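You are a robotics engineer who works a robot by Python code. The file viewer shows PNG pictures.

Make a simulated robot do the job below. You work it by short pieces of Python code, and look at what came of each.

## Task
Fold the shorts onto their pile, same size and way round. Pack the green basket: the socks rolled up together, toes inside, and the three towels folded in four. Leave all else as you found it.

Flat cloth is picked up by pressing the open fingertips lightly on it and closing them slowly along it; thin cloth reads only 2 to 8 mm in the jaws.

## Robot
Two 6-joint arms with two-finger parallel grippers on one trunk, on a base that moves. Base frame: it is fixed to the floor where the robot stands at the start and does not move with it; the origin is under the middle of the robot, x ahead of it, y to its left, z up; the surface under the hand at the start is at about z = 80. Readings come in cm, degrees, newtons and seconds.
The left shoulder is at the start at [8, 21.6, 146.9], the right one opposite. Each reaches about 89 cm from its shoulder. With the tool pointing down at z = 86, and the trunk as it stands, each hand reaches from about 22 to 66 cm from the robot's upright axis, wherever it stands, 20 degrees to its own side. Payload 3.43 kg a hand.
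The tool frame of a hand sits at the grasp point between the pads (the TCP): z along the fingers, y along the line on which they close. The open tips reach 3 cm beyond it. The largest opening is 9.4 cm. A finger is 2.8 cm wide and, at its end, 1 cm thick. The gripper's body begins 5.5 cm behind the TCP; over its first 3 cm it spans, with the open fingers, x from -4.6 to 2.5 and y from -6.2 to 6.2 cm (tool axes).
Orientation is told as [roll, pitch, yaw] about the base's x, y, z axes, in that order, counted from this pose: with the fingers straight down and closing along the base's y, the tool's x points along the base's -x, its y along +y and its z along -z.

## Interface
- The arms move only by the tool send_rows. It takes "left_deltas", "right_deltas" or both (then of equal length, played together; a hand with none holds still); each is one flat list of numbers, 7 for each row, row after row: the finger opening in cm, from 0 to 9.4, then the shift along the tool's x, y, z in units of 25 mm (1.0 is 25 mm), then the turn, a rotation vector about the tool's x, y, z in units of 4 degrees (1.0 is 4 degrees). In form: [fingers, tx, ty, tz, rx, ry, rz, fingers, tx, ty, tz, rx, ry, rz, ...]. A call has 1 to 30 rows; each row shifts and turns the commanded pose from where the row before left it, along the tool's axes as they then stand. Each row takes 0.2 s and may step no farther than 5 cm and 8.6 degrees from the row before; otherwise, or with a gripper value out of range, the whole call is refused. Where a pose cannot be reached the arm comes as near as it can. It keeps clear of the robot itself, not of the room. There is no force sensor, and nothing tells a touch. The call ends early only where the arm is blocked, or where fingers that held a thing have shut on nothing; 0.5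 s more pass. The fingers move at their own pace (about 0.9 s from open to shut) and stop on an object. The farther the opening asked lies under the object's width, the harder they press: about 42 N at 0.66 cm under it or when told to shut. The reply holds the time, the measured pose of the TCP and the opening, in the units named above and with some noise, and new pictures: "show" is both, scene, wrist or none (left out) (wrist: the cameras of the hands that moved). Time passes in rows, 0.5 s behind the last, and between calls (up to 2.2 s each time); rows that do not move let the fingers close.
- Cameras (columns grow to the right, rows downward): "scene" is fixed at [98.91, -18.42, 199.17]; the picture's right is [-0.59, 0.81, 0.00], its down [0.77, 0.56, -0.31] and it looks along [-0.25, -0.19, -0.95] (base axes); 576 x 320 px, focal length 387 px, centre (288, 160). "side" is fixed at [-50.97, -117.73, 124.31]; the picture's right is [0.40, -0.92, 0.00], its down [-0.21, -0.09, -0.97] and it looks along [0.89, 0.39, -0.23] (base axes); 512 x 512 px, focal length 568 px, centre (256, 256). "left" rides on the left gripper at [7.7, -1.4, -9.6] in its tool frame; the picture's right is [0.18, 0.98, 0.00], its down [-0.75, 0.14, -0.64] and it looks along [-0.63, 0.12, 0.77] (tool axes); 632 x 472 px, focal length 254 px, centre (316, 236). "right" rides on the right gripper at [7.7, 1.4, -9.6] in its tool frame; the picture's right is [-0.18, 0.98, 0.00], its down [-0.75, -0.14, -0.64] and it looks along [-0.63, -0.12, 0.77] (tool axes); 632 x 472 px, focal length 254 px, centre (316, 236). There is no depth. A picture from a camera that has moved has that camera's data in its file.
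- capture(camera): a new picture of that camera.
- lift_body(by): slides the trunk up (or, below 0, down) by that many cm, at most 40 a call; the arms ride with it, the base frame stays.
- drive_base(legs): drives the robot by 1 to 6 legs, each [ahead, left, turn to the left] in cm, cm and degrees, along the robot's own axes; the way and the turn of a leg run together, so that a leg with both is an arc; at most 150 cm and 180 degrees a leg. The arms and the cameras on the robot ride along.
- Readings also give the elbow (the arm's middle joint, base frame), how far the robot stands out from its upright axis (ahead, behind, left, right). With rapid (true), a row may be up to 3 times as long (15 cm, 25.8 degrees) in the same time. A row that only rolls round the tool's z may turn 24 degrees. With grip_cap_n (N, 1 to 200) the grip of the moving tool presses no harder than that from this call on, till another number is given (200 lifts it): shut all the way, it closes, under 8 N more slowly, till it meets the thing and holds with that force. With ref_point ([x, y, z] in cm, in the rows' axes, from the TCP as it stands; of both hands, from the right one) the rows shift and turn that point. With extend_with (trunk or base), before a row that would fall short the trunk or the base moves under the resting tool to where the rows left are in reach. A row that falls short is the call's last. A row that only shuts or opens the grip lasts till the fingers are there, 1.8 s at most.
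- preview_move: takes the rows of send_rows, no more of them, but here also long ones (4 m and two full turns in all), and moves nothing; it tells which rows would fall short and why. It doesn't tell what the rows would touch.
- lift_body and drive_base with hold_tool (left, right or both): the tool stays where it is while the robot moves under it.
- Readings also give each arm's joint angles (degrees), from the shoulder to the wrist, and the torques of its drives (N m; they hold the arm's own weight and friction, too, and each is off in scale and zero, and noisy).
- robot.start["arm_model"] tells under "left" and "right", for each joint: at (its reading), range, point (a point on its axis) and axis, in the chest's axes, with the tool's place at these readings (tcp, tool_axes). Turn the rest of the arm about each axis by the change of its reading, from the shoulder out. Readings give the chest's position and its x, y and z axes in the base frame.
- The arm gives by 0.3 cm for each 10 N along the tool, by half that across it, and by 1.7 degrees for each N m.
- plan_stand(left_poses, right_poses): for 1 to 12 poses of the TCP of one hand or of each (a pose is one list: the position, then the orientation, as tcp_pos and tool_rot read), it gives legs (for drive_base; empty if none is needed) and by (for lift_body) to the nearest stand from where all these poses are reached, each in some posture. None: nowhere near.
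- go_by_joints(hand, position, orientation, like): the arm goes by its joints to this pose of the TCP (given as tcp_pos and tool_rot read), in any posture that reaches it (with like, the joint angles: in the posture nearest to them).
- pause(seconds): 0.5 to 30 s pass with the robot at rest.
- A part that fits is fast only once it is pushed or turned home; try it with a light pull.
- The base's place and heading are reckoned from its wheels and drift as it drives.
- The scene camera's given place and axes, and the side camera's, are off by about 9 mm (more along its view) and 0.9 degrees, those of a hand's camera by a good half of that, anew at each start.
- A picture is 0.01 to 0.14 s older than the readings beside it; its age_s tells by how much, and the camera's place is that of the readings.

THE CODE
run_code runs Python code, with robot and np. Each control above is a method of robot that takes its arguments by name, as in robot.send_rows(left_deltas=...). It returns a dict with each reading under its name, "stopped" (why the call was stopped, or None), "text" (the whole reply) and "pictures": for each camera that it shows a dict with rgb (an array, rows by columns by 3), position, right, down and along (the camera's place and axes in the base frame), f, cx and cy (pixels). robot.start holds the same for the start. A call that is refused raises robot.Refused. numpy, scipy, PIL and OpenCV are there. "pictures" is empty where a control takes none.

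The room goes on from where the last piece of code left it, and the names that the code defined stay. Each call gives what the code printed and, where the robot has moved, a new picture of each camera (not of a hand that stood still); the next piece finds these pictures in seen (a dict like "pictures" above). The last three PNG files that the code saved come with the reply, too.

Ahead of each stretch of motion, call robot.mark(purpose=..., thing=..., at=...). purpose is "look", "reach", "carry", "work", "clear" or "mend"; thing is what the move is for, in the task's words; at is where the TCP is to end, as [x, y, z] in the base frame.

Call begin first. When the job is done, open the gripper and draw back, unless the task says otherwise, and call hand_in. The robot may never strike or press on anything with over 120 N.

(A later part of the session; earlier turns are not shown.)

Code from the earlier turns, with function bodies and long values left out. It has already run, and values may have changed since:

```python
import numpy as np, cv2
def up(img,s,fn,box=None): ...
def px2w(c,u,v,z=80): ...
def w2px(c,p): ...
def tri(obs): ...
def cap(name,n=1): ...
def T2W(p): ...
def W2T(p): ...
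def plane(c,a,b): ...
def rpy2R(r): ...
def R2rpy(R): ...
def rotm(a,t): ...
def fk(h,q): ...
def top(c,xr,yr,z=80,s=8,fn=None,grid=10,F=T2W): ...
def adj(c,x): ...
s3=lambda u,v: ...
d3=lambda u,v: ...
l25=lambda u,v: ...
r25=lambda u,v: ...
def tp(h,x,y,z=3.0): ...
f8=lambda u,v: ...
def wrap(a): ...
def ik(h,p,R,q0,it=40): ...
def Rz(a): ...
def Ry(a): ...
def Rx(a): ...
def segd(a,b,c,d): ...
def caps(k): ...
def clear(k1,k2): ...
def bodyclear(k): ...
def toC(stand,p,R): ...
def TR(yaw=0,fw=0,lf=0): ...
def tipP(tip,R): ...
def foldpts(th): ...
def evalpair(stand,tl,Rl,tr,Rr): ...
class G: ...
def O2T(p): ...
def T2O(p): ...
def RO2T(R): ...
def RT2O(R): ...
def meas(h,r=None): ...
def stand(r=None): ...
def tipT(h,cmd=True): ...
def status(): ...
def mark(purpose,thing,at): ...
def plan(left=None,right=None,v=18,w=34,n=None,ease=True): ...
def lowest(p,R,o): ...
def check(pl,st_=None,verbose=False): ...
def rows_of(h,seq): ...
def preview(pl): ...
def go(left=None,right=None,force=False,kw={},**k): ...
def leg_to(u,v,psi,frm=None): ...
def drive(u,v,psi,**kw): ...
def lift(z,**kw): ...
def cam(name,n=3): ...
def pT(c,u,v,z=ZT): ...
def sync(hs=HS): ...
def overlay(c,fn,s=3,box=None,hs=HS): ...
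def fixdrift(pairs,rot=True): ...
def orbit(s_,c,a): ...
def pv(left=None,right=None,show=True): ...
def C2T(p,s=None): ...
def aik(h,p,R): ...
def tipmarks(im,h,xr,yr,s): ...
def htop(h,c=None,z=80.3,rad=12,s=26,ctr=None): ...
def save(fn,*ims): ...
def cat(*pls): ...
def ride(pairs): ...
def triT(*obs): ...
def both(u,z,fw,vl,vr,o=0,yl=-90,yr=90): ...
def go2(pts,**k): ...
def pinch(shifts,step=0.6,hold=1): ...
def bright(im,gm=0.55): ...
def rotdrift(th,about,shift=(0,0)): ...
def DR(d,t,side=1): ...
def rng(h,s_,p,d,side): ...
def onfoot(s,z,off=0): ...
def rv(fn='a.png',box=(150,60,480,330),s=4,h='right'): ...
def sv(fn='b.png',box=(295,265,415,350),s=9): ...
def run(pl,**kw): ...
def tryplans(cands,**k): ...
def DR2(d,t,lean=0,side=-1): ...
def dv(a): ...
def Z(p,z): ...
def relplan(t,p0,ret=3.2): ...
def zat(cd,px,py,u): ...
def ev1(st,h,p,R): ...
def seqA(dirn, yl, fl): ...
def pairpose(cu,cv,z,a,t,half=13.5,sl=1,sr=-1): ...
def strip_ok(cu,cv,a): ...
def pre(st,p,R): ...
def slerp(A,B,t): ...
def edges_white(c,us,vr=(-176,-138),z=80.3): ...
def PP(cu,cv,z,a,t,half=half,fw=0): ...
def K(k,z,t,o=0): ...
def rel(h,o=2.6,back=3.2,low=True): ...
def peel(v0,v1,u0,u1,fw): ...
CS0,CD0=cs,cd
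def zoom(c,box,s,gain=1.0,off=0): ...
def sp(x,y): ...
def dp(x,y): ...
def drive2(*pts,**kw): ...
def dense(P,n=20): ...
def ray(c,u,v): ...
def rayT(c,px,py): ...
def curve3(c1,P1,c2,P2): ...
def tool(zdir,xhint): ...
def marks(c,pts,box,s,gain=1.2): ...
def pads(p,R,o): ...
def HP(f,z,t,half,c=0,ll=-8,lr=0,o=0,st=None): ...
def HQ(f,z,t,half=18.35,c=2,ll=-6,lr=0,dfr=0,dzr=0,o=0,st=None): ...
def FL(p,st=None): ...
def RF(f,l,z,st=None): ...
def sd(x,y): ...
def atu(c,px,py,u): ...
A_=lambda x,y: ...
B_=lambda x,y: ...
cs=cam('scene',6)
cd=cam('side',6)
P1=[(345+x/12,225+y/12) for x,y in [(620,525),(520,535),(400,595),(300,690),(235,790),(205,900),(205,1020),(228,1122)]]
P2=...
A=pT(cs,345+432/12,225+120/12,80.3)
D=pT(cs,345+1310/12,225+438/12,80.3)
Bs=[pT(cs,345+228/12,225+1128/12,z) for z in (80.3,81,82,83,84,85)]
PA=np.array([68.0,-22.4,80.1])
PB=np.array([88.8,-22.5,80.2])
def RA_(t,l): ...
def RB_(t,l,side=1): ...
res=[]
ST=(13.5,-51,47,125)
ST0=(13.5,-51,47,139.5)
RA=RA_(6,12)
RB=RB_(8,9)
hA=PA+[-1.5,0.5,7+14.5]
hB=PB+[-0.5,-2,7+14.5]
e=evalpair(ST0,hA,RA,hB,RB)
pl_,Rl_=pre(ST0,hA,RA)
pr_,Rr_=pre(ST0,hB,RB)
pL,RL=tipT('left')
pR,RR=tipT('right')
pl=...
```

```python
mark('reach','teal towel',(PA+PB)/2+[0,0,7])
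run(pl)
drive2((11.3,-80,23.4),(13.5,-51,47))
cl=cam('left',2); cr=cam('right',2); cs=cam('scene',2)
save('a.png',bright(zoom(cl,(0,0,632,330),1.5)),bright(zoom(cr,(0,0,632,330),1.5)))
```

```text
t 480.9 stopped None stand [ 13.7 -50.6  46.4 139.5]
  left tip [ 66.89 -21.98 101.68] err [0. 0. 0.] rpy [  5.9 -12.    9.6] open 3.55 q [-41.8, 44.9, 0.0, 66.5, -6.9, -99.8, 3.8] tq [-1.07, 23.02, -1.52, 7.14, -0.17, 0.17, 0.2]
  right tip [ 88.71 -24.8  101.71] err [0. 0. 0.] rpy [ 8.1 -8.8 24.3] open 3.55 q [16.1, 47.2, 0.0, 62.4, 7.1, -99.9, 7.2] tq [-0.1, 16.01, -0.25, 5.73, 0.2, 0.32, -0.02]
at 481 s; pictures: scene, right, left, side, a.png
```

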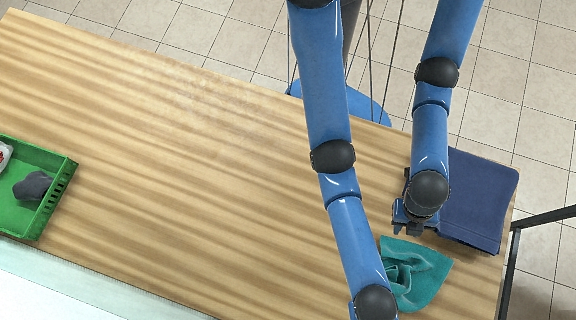

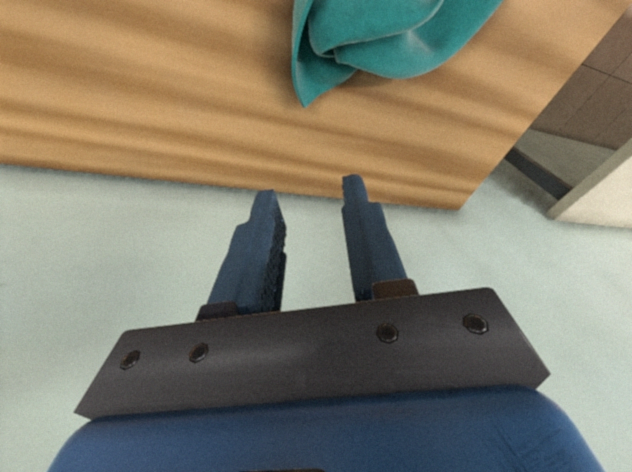

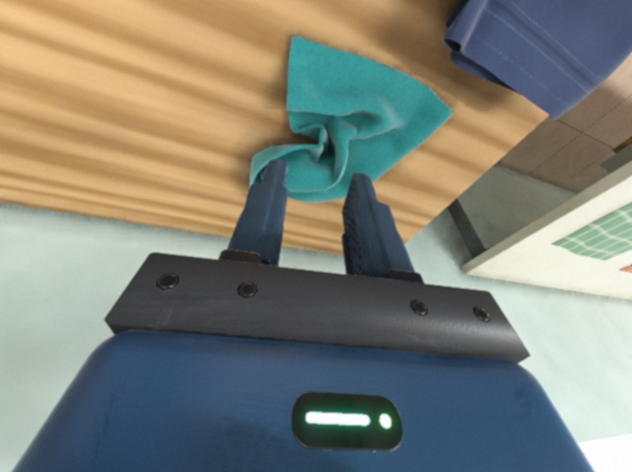

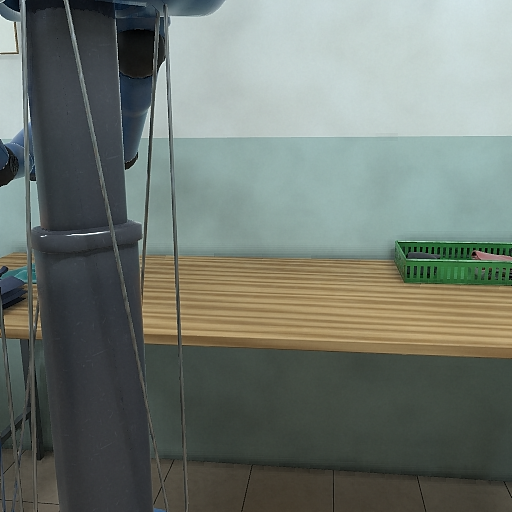

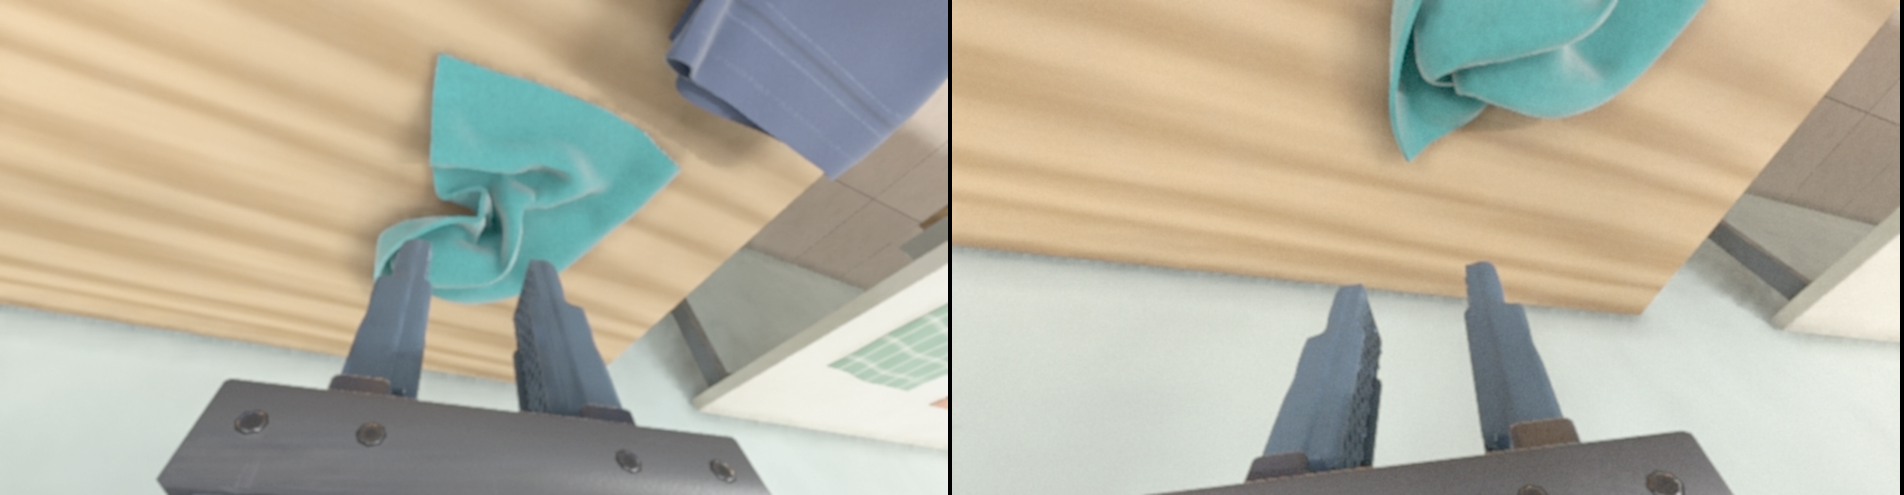

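```python
a_=pT(cl,440/1.5,54/1.5,80.3); d_=pT(cl,680/1.5,171/1.5,80.3); b_=pT(cr,(1409-952)/1.5,161/1.5,80.6)
print(a_,d_,b_)
fixdrift([(a_,A),(d_,D),(b_,np.array([91.2,-22.1,80.6]))]); sync(); status()
cl0=cam('left',3); cr0=cam('right',3)
mark('reach','teal towel',(PA+PB)/2+[0,0,7])
lift(125.5)
cl=cam('left',3); cr=cam('right',3)
save('a.png',bright(zoom(cl0,(230,20,470,220),4.5)),bright(zoom(cl,(180,80,480,280),3.6)))
save('b.png',bright(zoom(cr,(200,0,520,240),5)))
```

```text
[ 65.68945958 -23.66569645  80.3       ] [66.47335036 -1.10900001 80.3       ] [ 90.75515886 -21.74235916  80.6       ]
drift [-3.98 -0.08  2.52] shift [ 0.6  -0.02] -0.29 resid [[-0.32, -0.12], [0.2, -0.14], [0.12, 0.26]]
t 480.9 stopped None stand [ 14.1 -50.3  46.1 139.5]
  left tip [ 67.46 -21.96 101.68] err [0. 0. 0.] rpy [  5.9 -12.    9.3] open 3.55 q [-41.8, 44.9, 0.0, 66.5, -6.9, -99.8, 3.8] tq [-1.07, 23.02, -1.52, 7.14, -0.17, 0.17, 0.2]
  right tip [ 89.26 -24.89 101.71] err [0. 0. 0.] rpy [ 8.1 -8.8 24. ] open 3.55 q [16.1, 47.2, 0.0, 62.4, 7.1, -99.9, 7.2] tq [-0.1, 16.01, -0.25, 5.73, 0.2, 0.32, -0.02]
t 483.2 stopped None stand [ 14.  -50.1  46.1 125.5]
  left tip [ 67.43 -21.77  87.78] err [0. 0. 0.] rpy [  5.8 -12.1   9.4] open 3.55 q [-41.8, 45.0, 0.0, 66.4, -6.9, -99.8, 3.8] tq [-1.51, 22.33, -1.12, 7.07, -0.08, 0.24, 0.18]
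  right tip [ 89.19 -24.65  87.82] err [0. 0. 0.] rpy [ 8.  -8.9 24.1] open 3.55 q [16.1, 47.2, 0.0, 62.5, 7.1, -100.0, 7.2] tq [0.42, 16.07, -0.21, 5.68, 0.1, 0.41, -0.05]
at 483 s; pictures: scene, right, left, side, b.png
```

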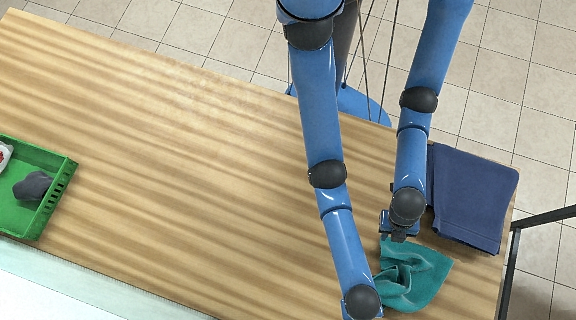

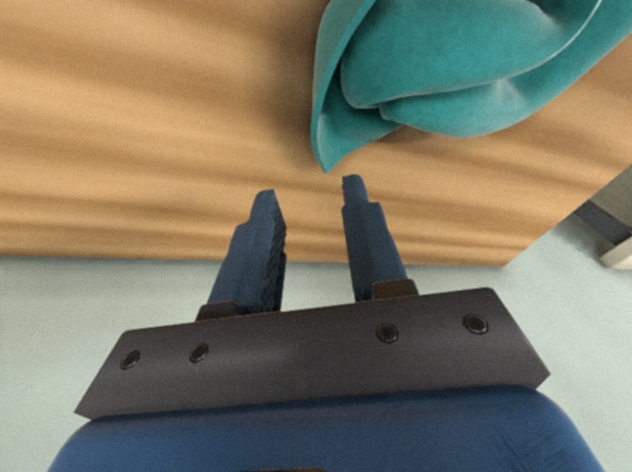

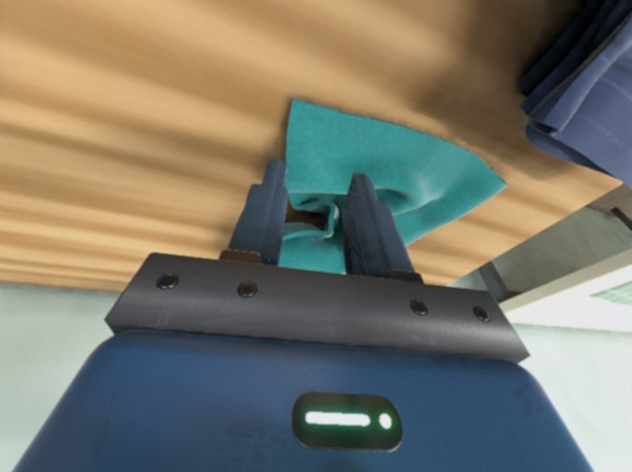

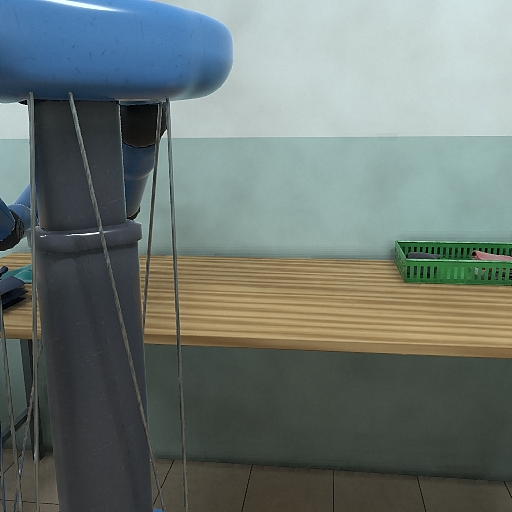

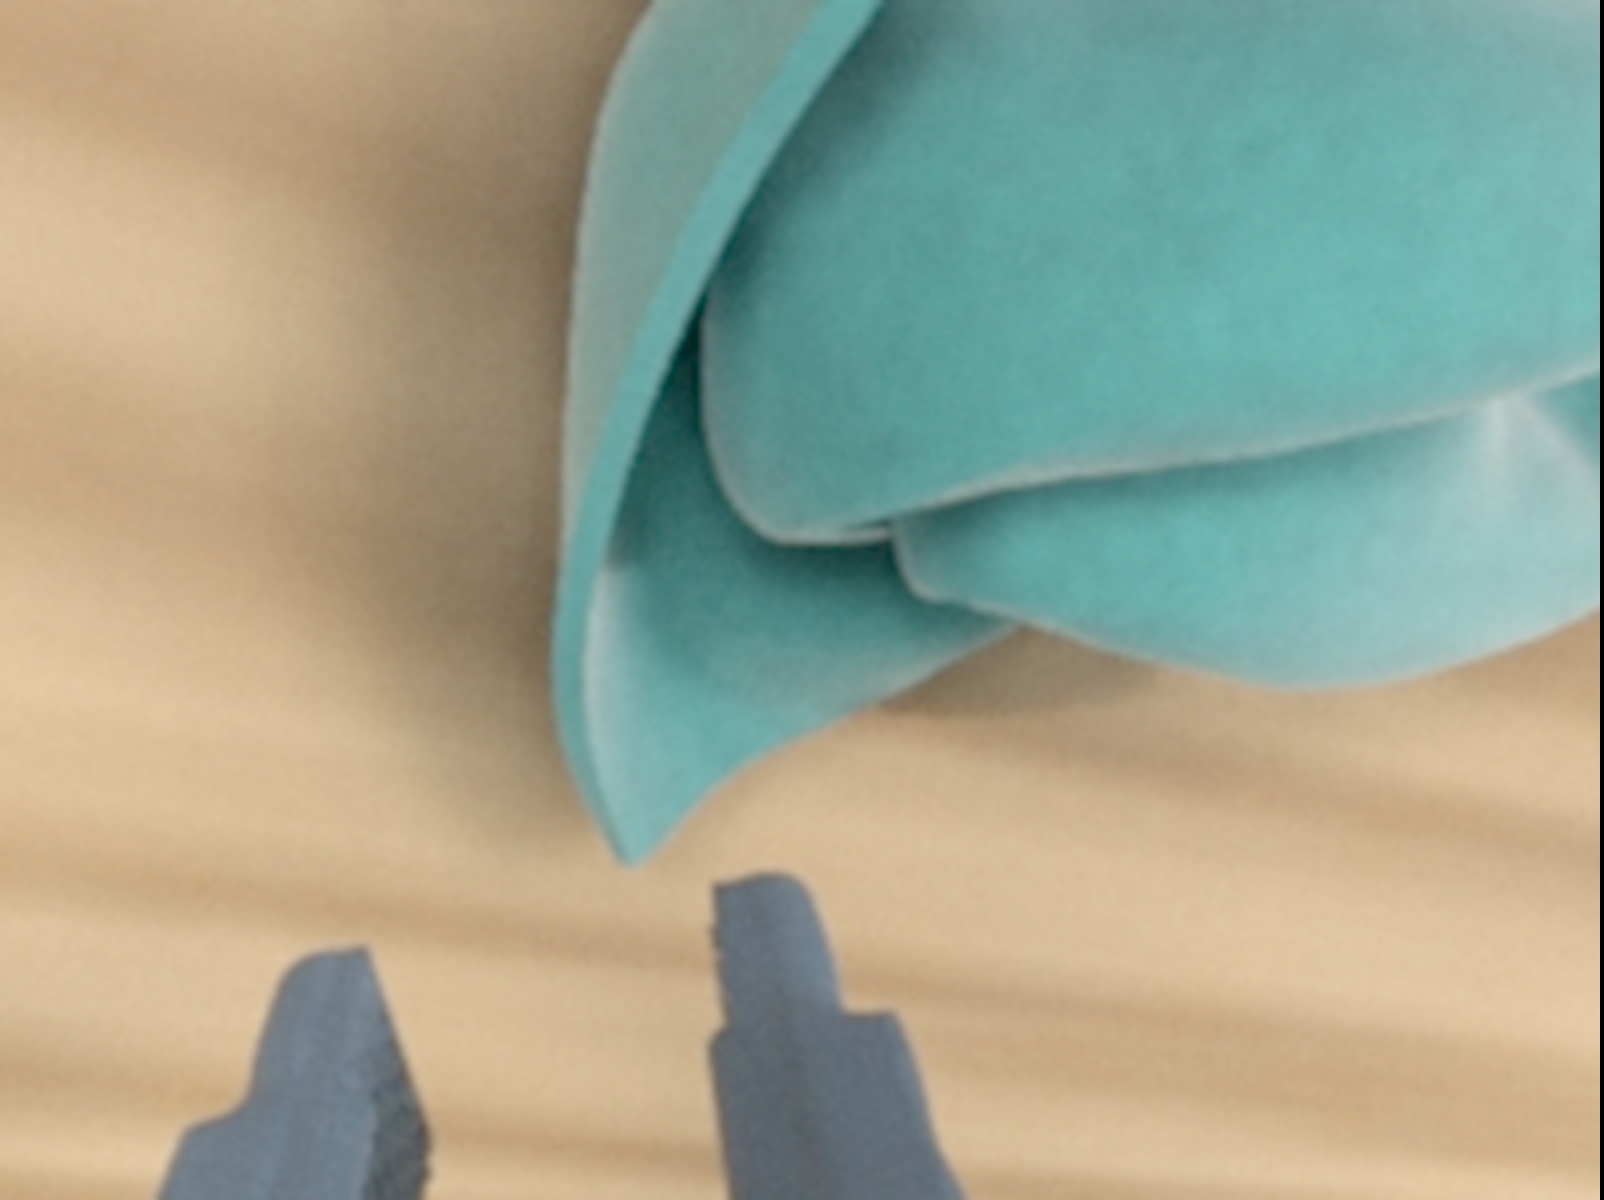

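```python
save('c.png',bright(zoom(cl0,(240,80,380,210),8)),bright(zoom(cl,(260,170,380,280),7)))
print('B',triT((cr,200+632/5,865/5),(cr0,305,107.3)), triT((cr,200+632/5,865/5),(cs0:=CS0,345+228/12,225+1128/12)))
print('A',pT(cl,293,99,80.3),pT(cl0,293.3,36,80.3),'edge',[pT(cl,x,y,80.3).round(1) for x,y in [(290,115),(287,135),(320,106),(360,115)]])
Pa=[(200+x/5,y/5) for x,y in [(600,810),(570,720),(575,600),(610,470),(680,310)]]
P2=[(345+x/12,225+y/12) for x,y in [(400,595),(300,690),(235,790),(205,900),(205,1020),(228,1122)]]
curve3(cr,Pa,CS0,P2)
print('short edge',[pT(cr,200+x/5,y/5,z).round(1) for x,y,z in [(740,770,80.6),(870,705,80.4),(1015,630,80.4)]])
print('lump',[pT(cr,200+x/5,y/5,z).round(1).tolist() for x,y in [(780,540),(920,595)] for z in (81,83,85)])
```

```text
B (array([ 91.1, -21.9,  81.2]), [array([-0.4,  0.1]), array([ 0.3, -0.1])]) (array([ 91. , -22.1,  81.4]), [array([-1.4,  0. ]), array([0.4, 0. ])])
A [ 66.22751074 -23.53448006  80.3       ] [ 66.24601372 -23.644429    80.3       ] edge [array([ 67.4, -23.4,  80.3]), array([ 69. , -23.2,  80.3]), array([ 66.1, -21.6,  80.3]), array([ 65.7, -18.5,  80.3])]
[320. 162.] [(2.4, [85.1, -25.8, 90.5], 0.01), (4.5, [89.9, -22.8, 81.7], 0.01)]
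[314. 144.] [(3.0, [86.3, -25.0, 86.5], 0.0)]
[315. 120.] [(3.0, [86.5, -24.3, 82.9], 0.0)]
[322.  94.] [(2.4, [84.7, -24.5, 83.8], 0.0), (4.6, [90.2, -19.2, 63.8], 0.01)]
[336.  62.] [(1.7, [83.1, -24.4, 84.3], 0.01)]
short edge [array([ 89.5, -20.4,  80.6]), array([ 88.1, -18.5,  80.4]), array([ 86.6, -16.7,  80.4])]
lump [[85.9, -21.2, 81.0], [85.3, -22.0, 83.0], [84.7, -22.8, 85.0], [86.2, -18.8, 81.0], [85.6, -19.9, 83.0], [84.9, -21.0, 85.0]]
at 483 s; pictures: c.png
```

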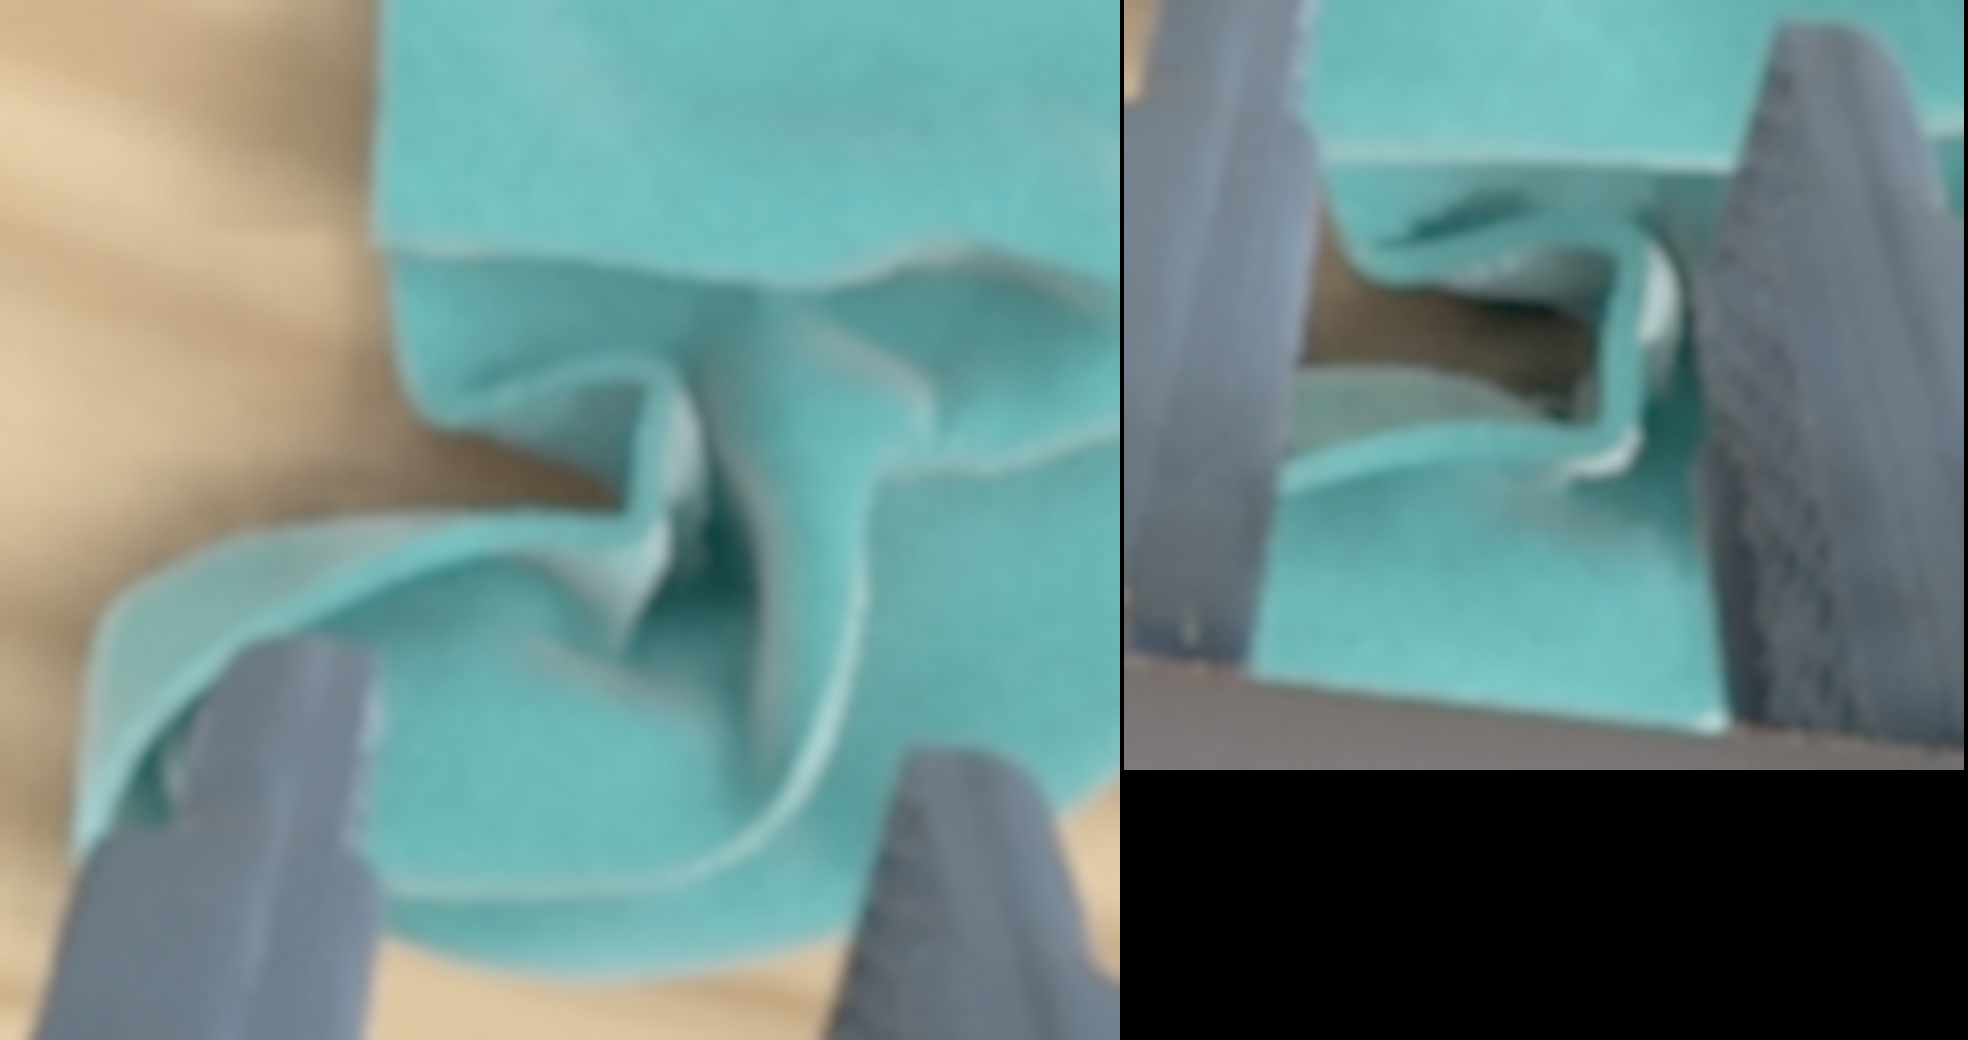

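```python
PA=np.array([67.95,-22.4,80.17]); RA=DR2(98,6,10,1)
PB=np.array([89.45,-22.65,80.4]); RB=DR2(118,6,8,1)
mark('reach','teal towel',(PA+PB)/2)
go(left=[(PA+[-0.1,0,2.5],RA,3.1),(PA,RA,3.1)],right=[(PB+[0,0,3.2],RB,3.6),(PB,RB,3.6)],v=8); status()
cl=cam('left',2); cr=cam('right',2)
save('a.png',bright(zoom(cl,(220,110,420,280),4.5)),bright(zoom(cr,(210,110,410,280),4.5)))
```

```text
rows 8 min [margL margR arms bodyL bodyR tip elbow] [14.7 12.5  3.3 14.1 27.8 -0.3 22.6] at [7 7 5 6 0 7 0] max dq 4.0
t 485.1 stopped None stand [ 13.9 -50.1  46.1 125.5]
  left tip [ 67.91 -22.36  80.54] err [-0.04  0.04  0.37] rpy [  5.9 -10.2   7.9] open 3.23 q [-42.3, 45.5, 0.0, 52.5, -6.6, -88.3, 4.2] tq [-1.42, 18.32, -0.81, 4.83, 0.33, 0.01, 0.12]
  right tip [ 89.39 -22.69  80.49] err [-0.06 -0.04  0.09] rpy [ 5.8 -7.8 27.9] open 3.54 q [14.1, 50.3, 0.0, 43.3, 5.3, -85.4, 3.7] tq [0.38, 16.41, -0.19, 5.35, -0.02, 0.21, -0.02]
at 485 s; pictures: scene, right, left, side, a.png
```

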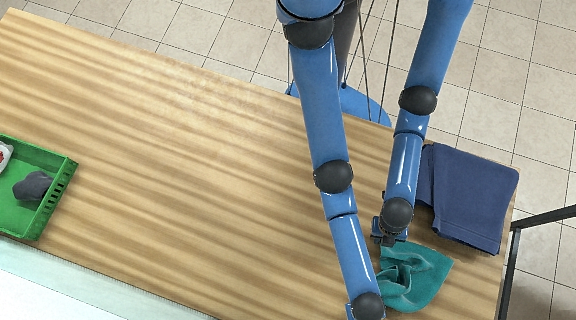

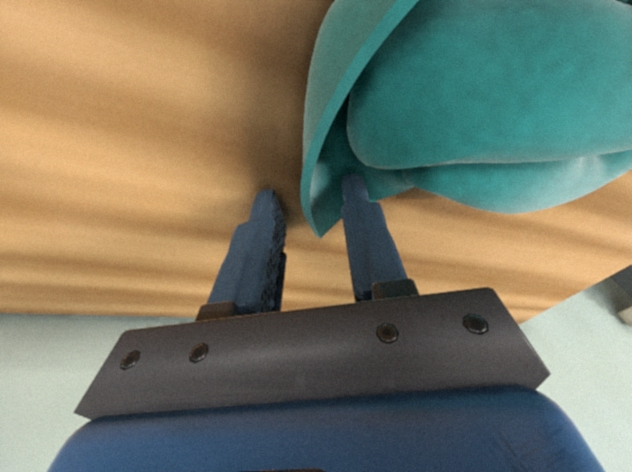

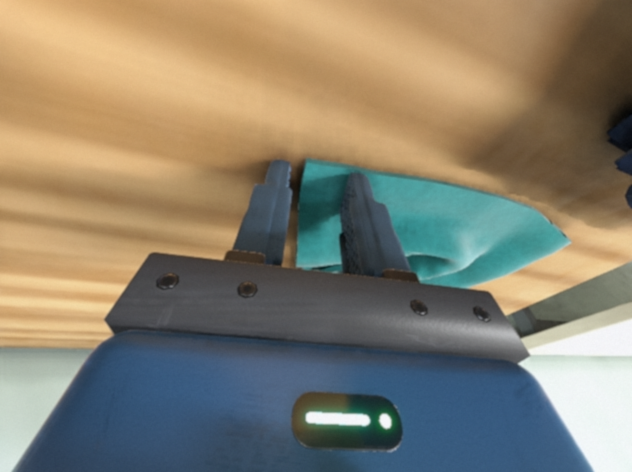

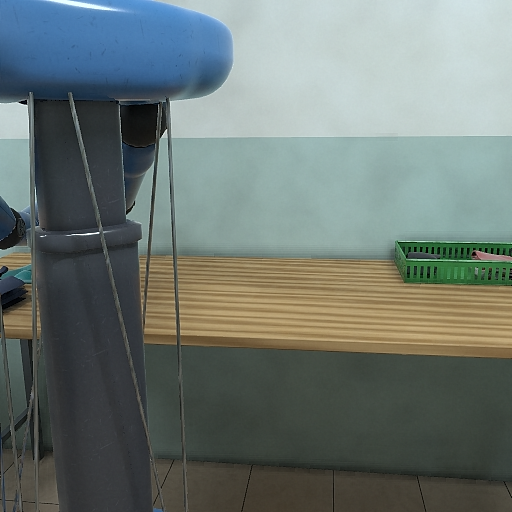

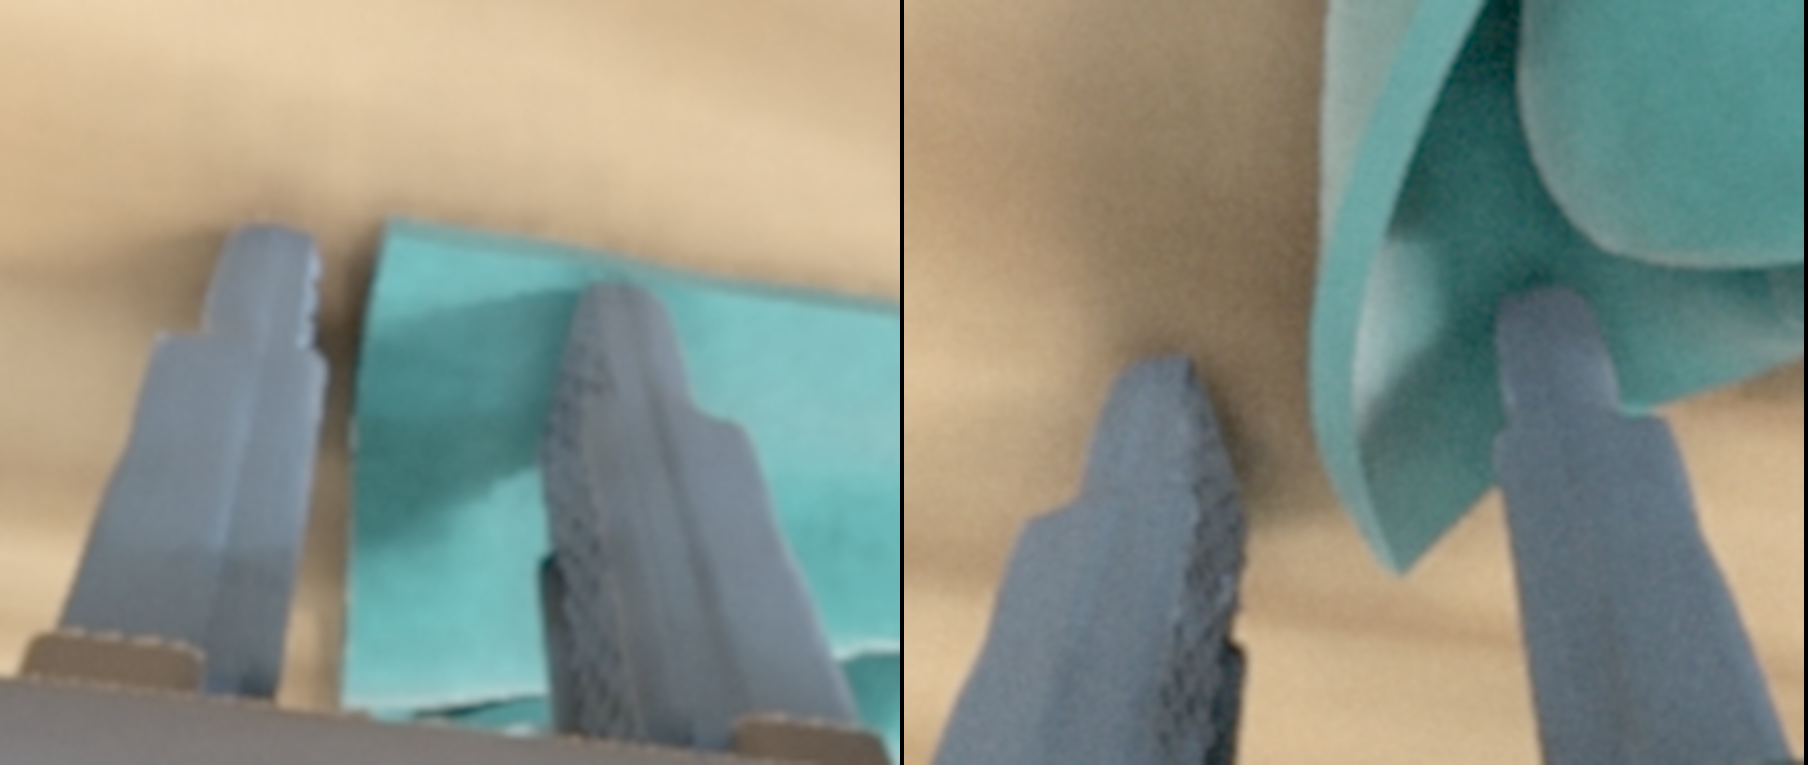

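```python
dv=lambda a:np.array([np.cos(np.radians(a)),np.sin(np.radians(a)),0])
mark('work','teal towel',(PA+PB)/2)
run(pinch({'left':1.35*dv(98),'right':1.1*dv(118)},step=0.6)); status()
cl=cam('left',2); cr=cam('right',2)
save('a.png',bright(zoom(cl,(220,110,420,280),4.5)),bright(zoom(cr,(210,110,410,280),4.5)))
```

```text
t 486.6 stopped None stand [ 13.9 -50.1  46.1 125.5]
  left tip [ 67.81 -21.23  80.5 ] err [ 0.05 -0.17  0.34] rpy [  6.  -10.2   7.7] open 0.56 q [-41.1, 45.3, 0.0, 52.8, -6.4, -88.2, 3.0] tq [0.53, 18.01, -0.94, 5.53, -0.31, -0.04, 0.09]
  right tip [ 89.02 -21.7   80.57] err [ 0.09 -0.02  0.18] rpy [ 5.9 -8.2 27.9] open 0.42 q [13.1, 50.5, 0.0, 43.1, 5.1, -85.0, 4.6] tq [-0.42, 15.05, -0.23, 4.22, 0.08, -0.18, 0.02]
at 487 s; pictures: scene, right, left, side, a.png
```

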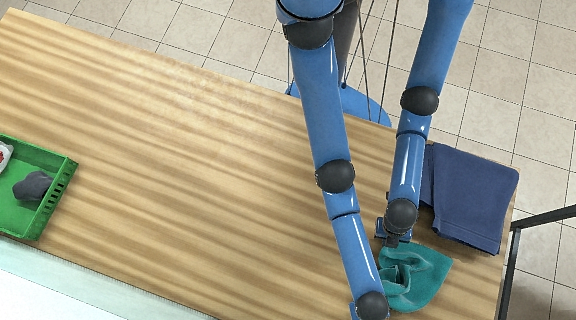

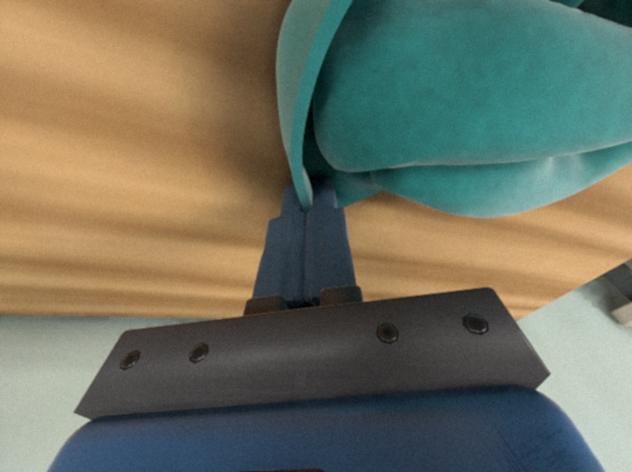

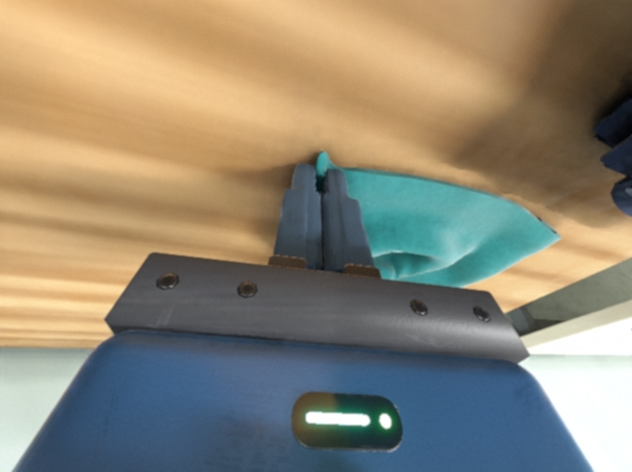

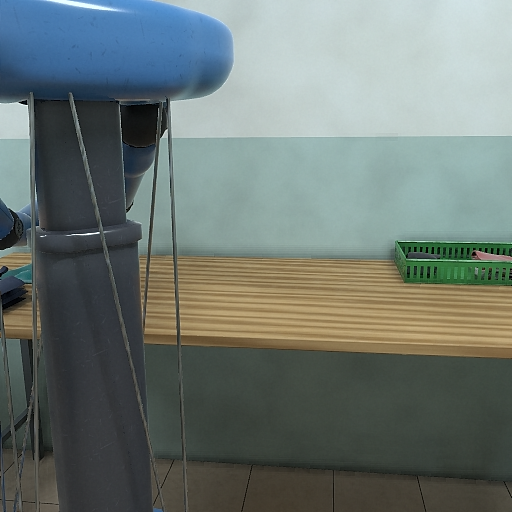

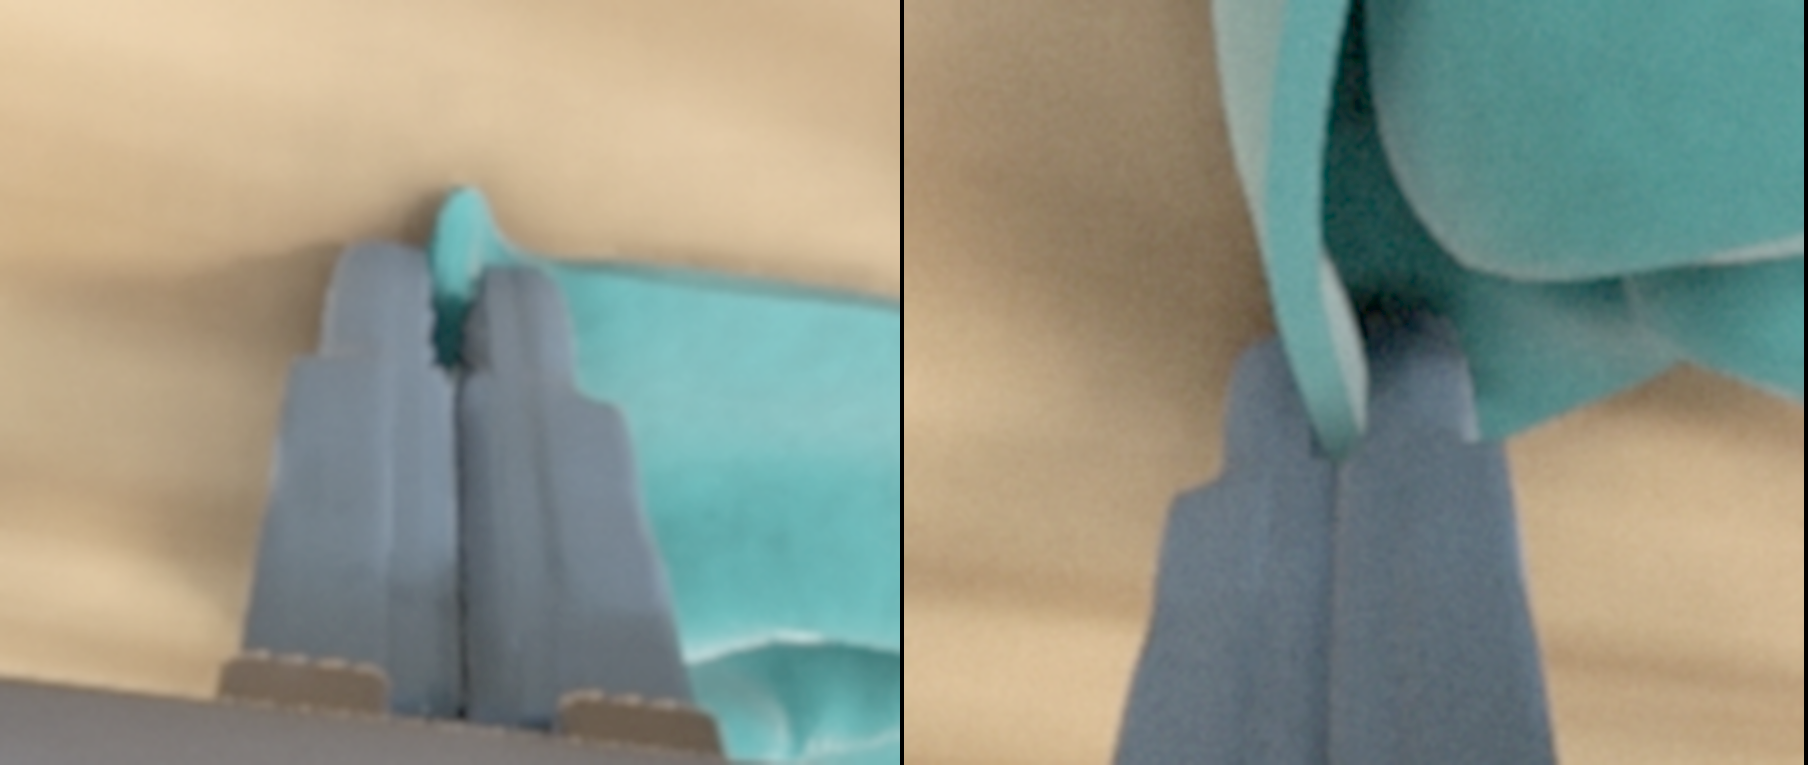

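```python
mark('carry','teal towel',(PA+PB)/2+[0,0,17.5])
lift(143)
cl=cam('left',2); cr=cam('right',2); cs=cam('scene',2)
save('a.png',bright(zoom(cl,(140,0,540,330),2.3)),bright(zoom(cr,(140,0,540,330),2.3)))
save('b.png',zoom(cs,(320,180,480,320),7,1.2))
```

```text
t 489.3 stopped None stand [ 14.1 -50.   46.1 143. ]
  left tip [ 67.78 -21.03  97.4 ] err [0. 0. 0.] rpy [  6.  -10.    7.8] open 0.55 q [-41.0, 45.1, 0.0, 52.4, -6.5, -87.8, 3.0] tq [-1.15, 23.26, -0.87, 7.85, -0.01, 0.04, 0.06]
  right tip [ 89.01 -21.7   97.68] err [0. 0. 0.] rpy [ 5.9 -7.9 27.9] open 0.41 q [13.1, 50.3, 0.0, 43.2, 5.1, -85.1, 4.7] tq [0.26, 17.2, -0.2, 5.96, 0.08, 0.1, 0.0]
at 490 s; pictures: scene, right, left, side, a.png, b.png
```

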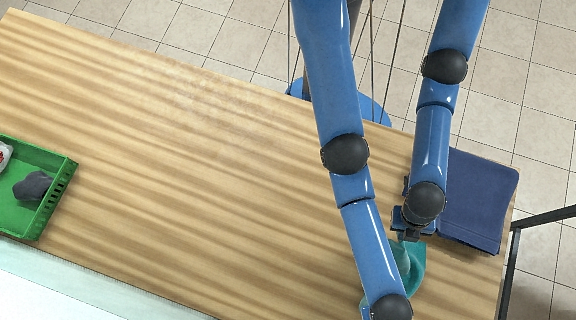

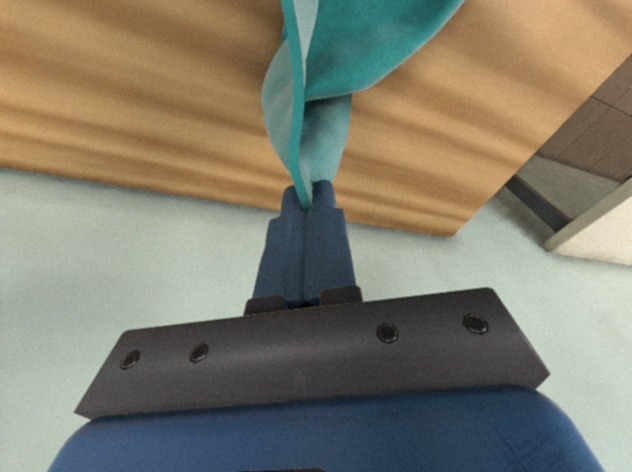

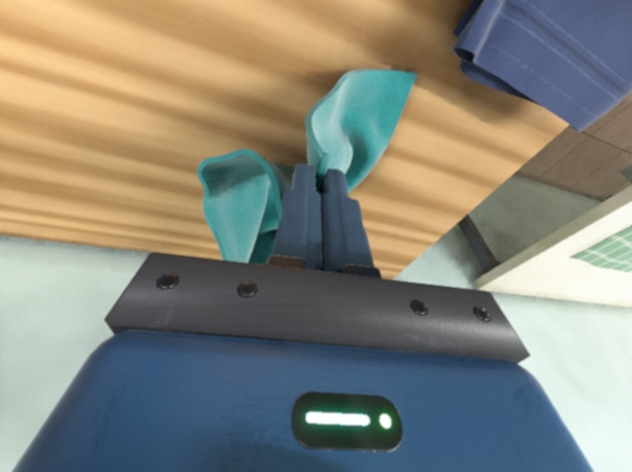

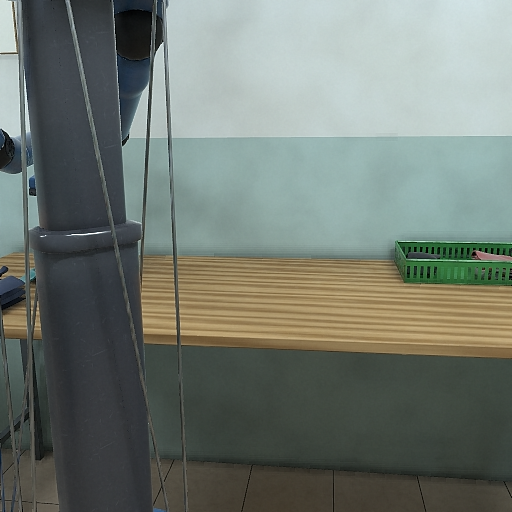

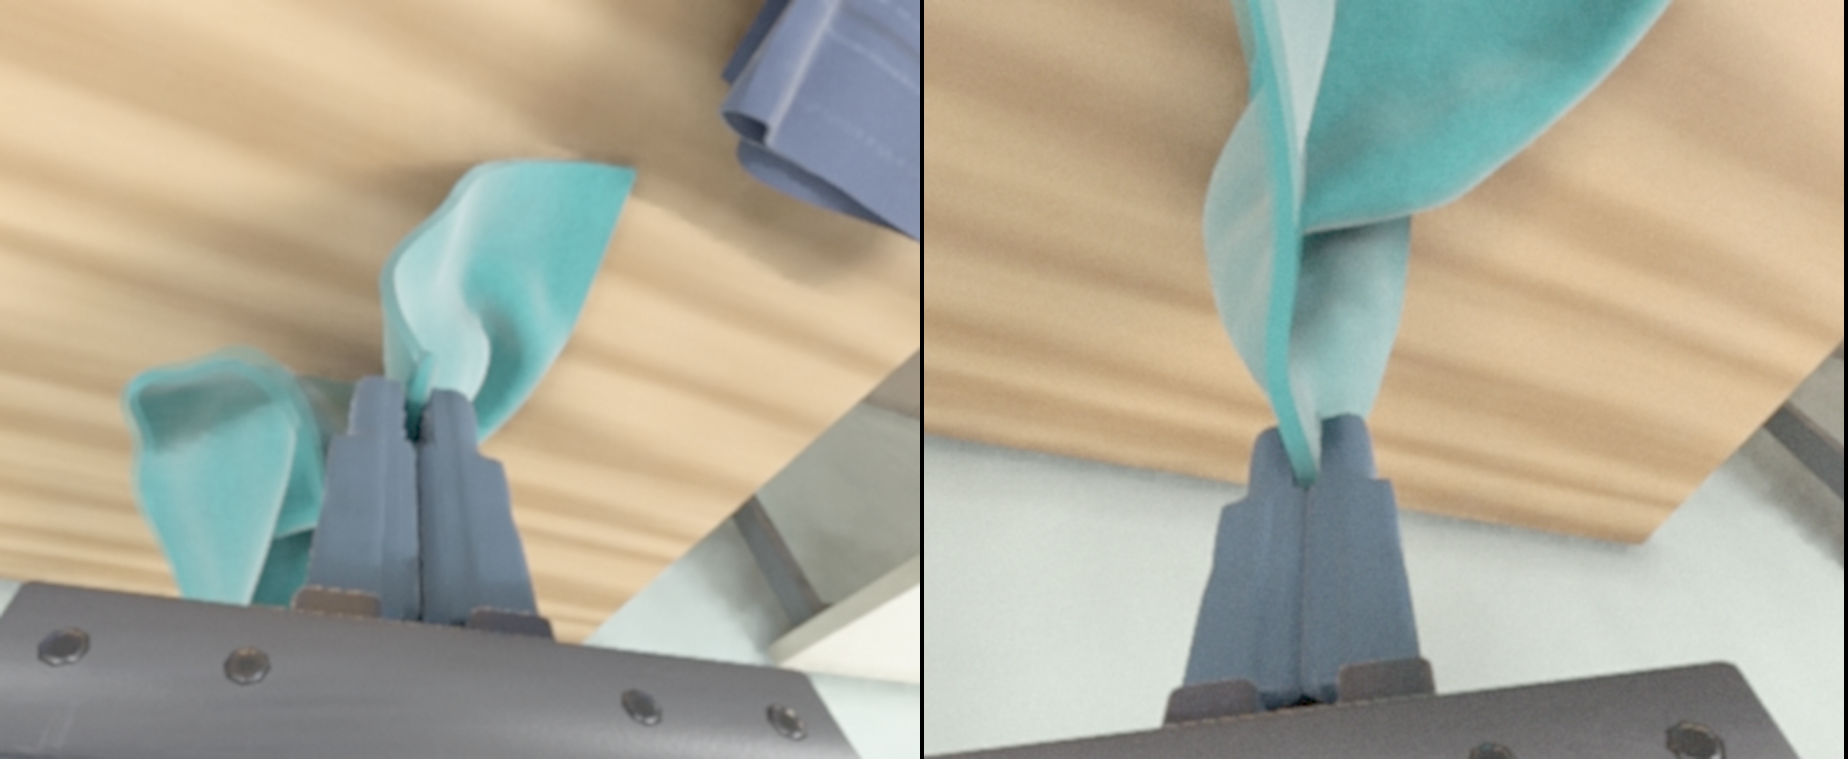

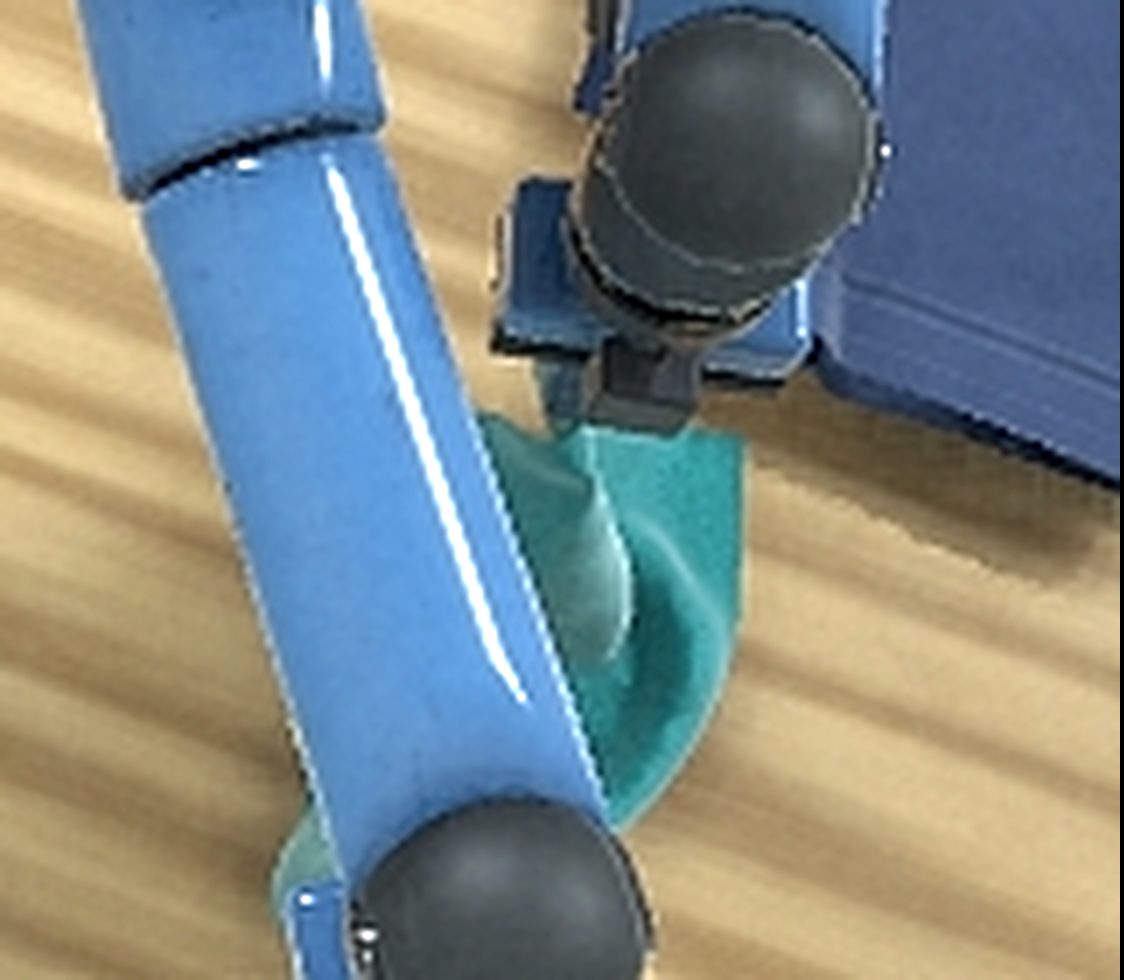

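```python
mark('carry','teal towel',(83,-103,97.5))
drive2((11.2,-74,18),(13.2,-99,18))
cl=cam('left',1); cr=cam('right',1); cs=cam('scene',1)
save('a.png',bright(zoom(cl,(140,0,540,330),2.3)),bright(zoom(cr,(140,0,540,330),2.3)))
save('b.png',zoom(cs,(30,140,200,280),7,1.2))
```

```text
t 494.2 stopped None stand [ 12.8 -98.8  16.8 143. ]
  left tip [ 73.87 -99.86  97.5 ] err [0. 0. 0.] rpy [  5.9 -10.1 -21.4] open 0.55 q [-41.0, 45.1, 0.0, 52.5, -6.5, -87.9, 3.0] tq [-1.73, 22.83, -1.12, 7.69, 0.03, 0.19, 0.04]
  right tip [  92.03 -110.82   97.8 ] err [0. 0. 0.] rpy [ 5.7 -7.9 -1.3] open 0.4 q [13.0, 50.3, 0.0, 43.2, 5.2, -85.2, 4.6] tq [0.79, 17.11, -0.17, 5.69, -0.02, 0.2, 0.05]
at 495 s; pictures: scene, right, left, side, a.png, b.png
```

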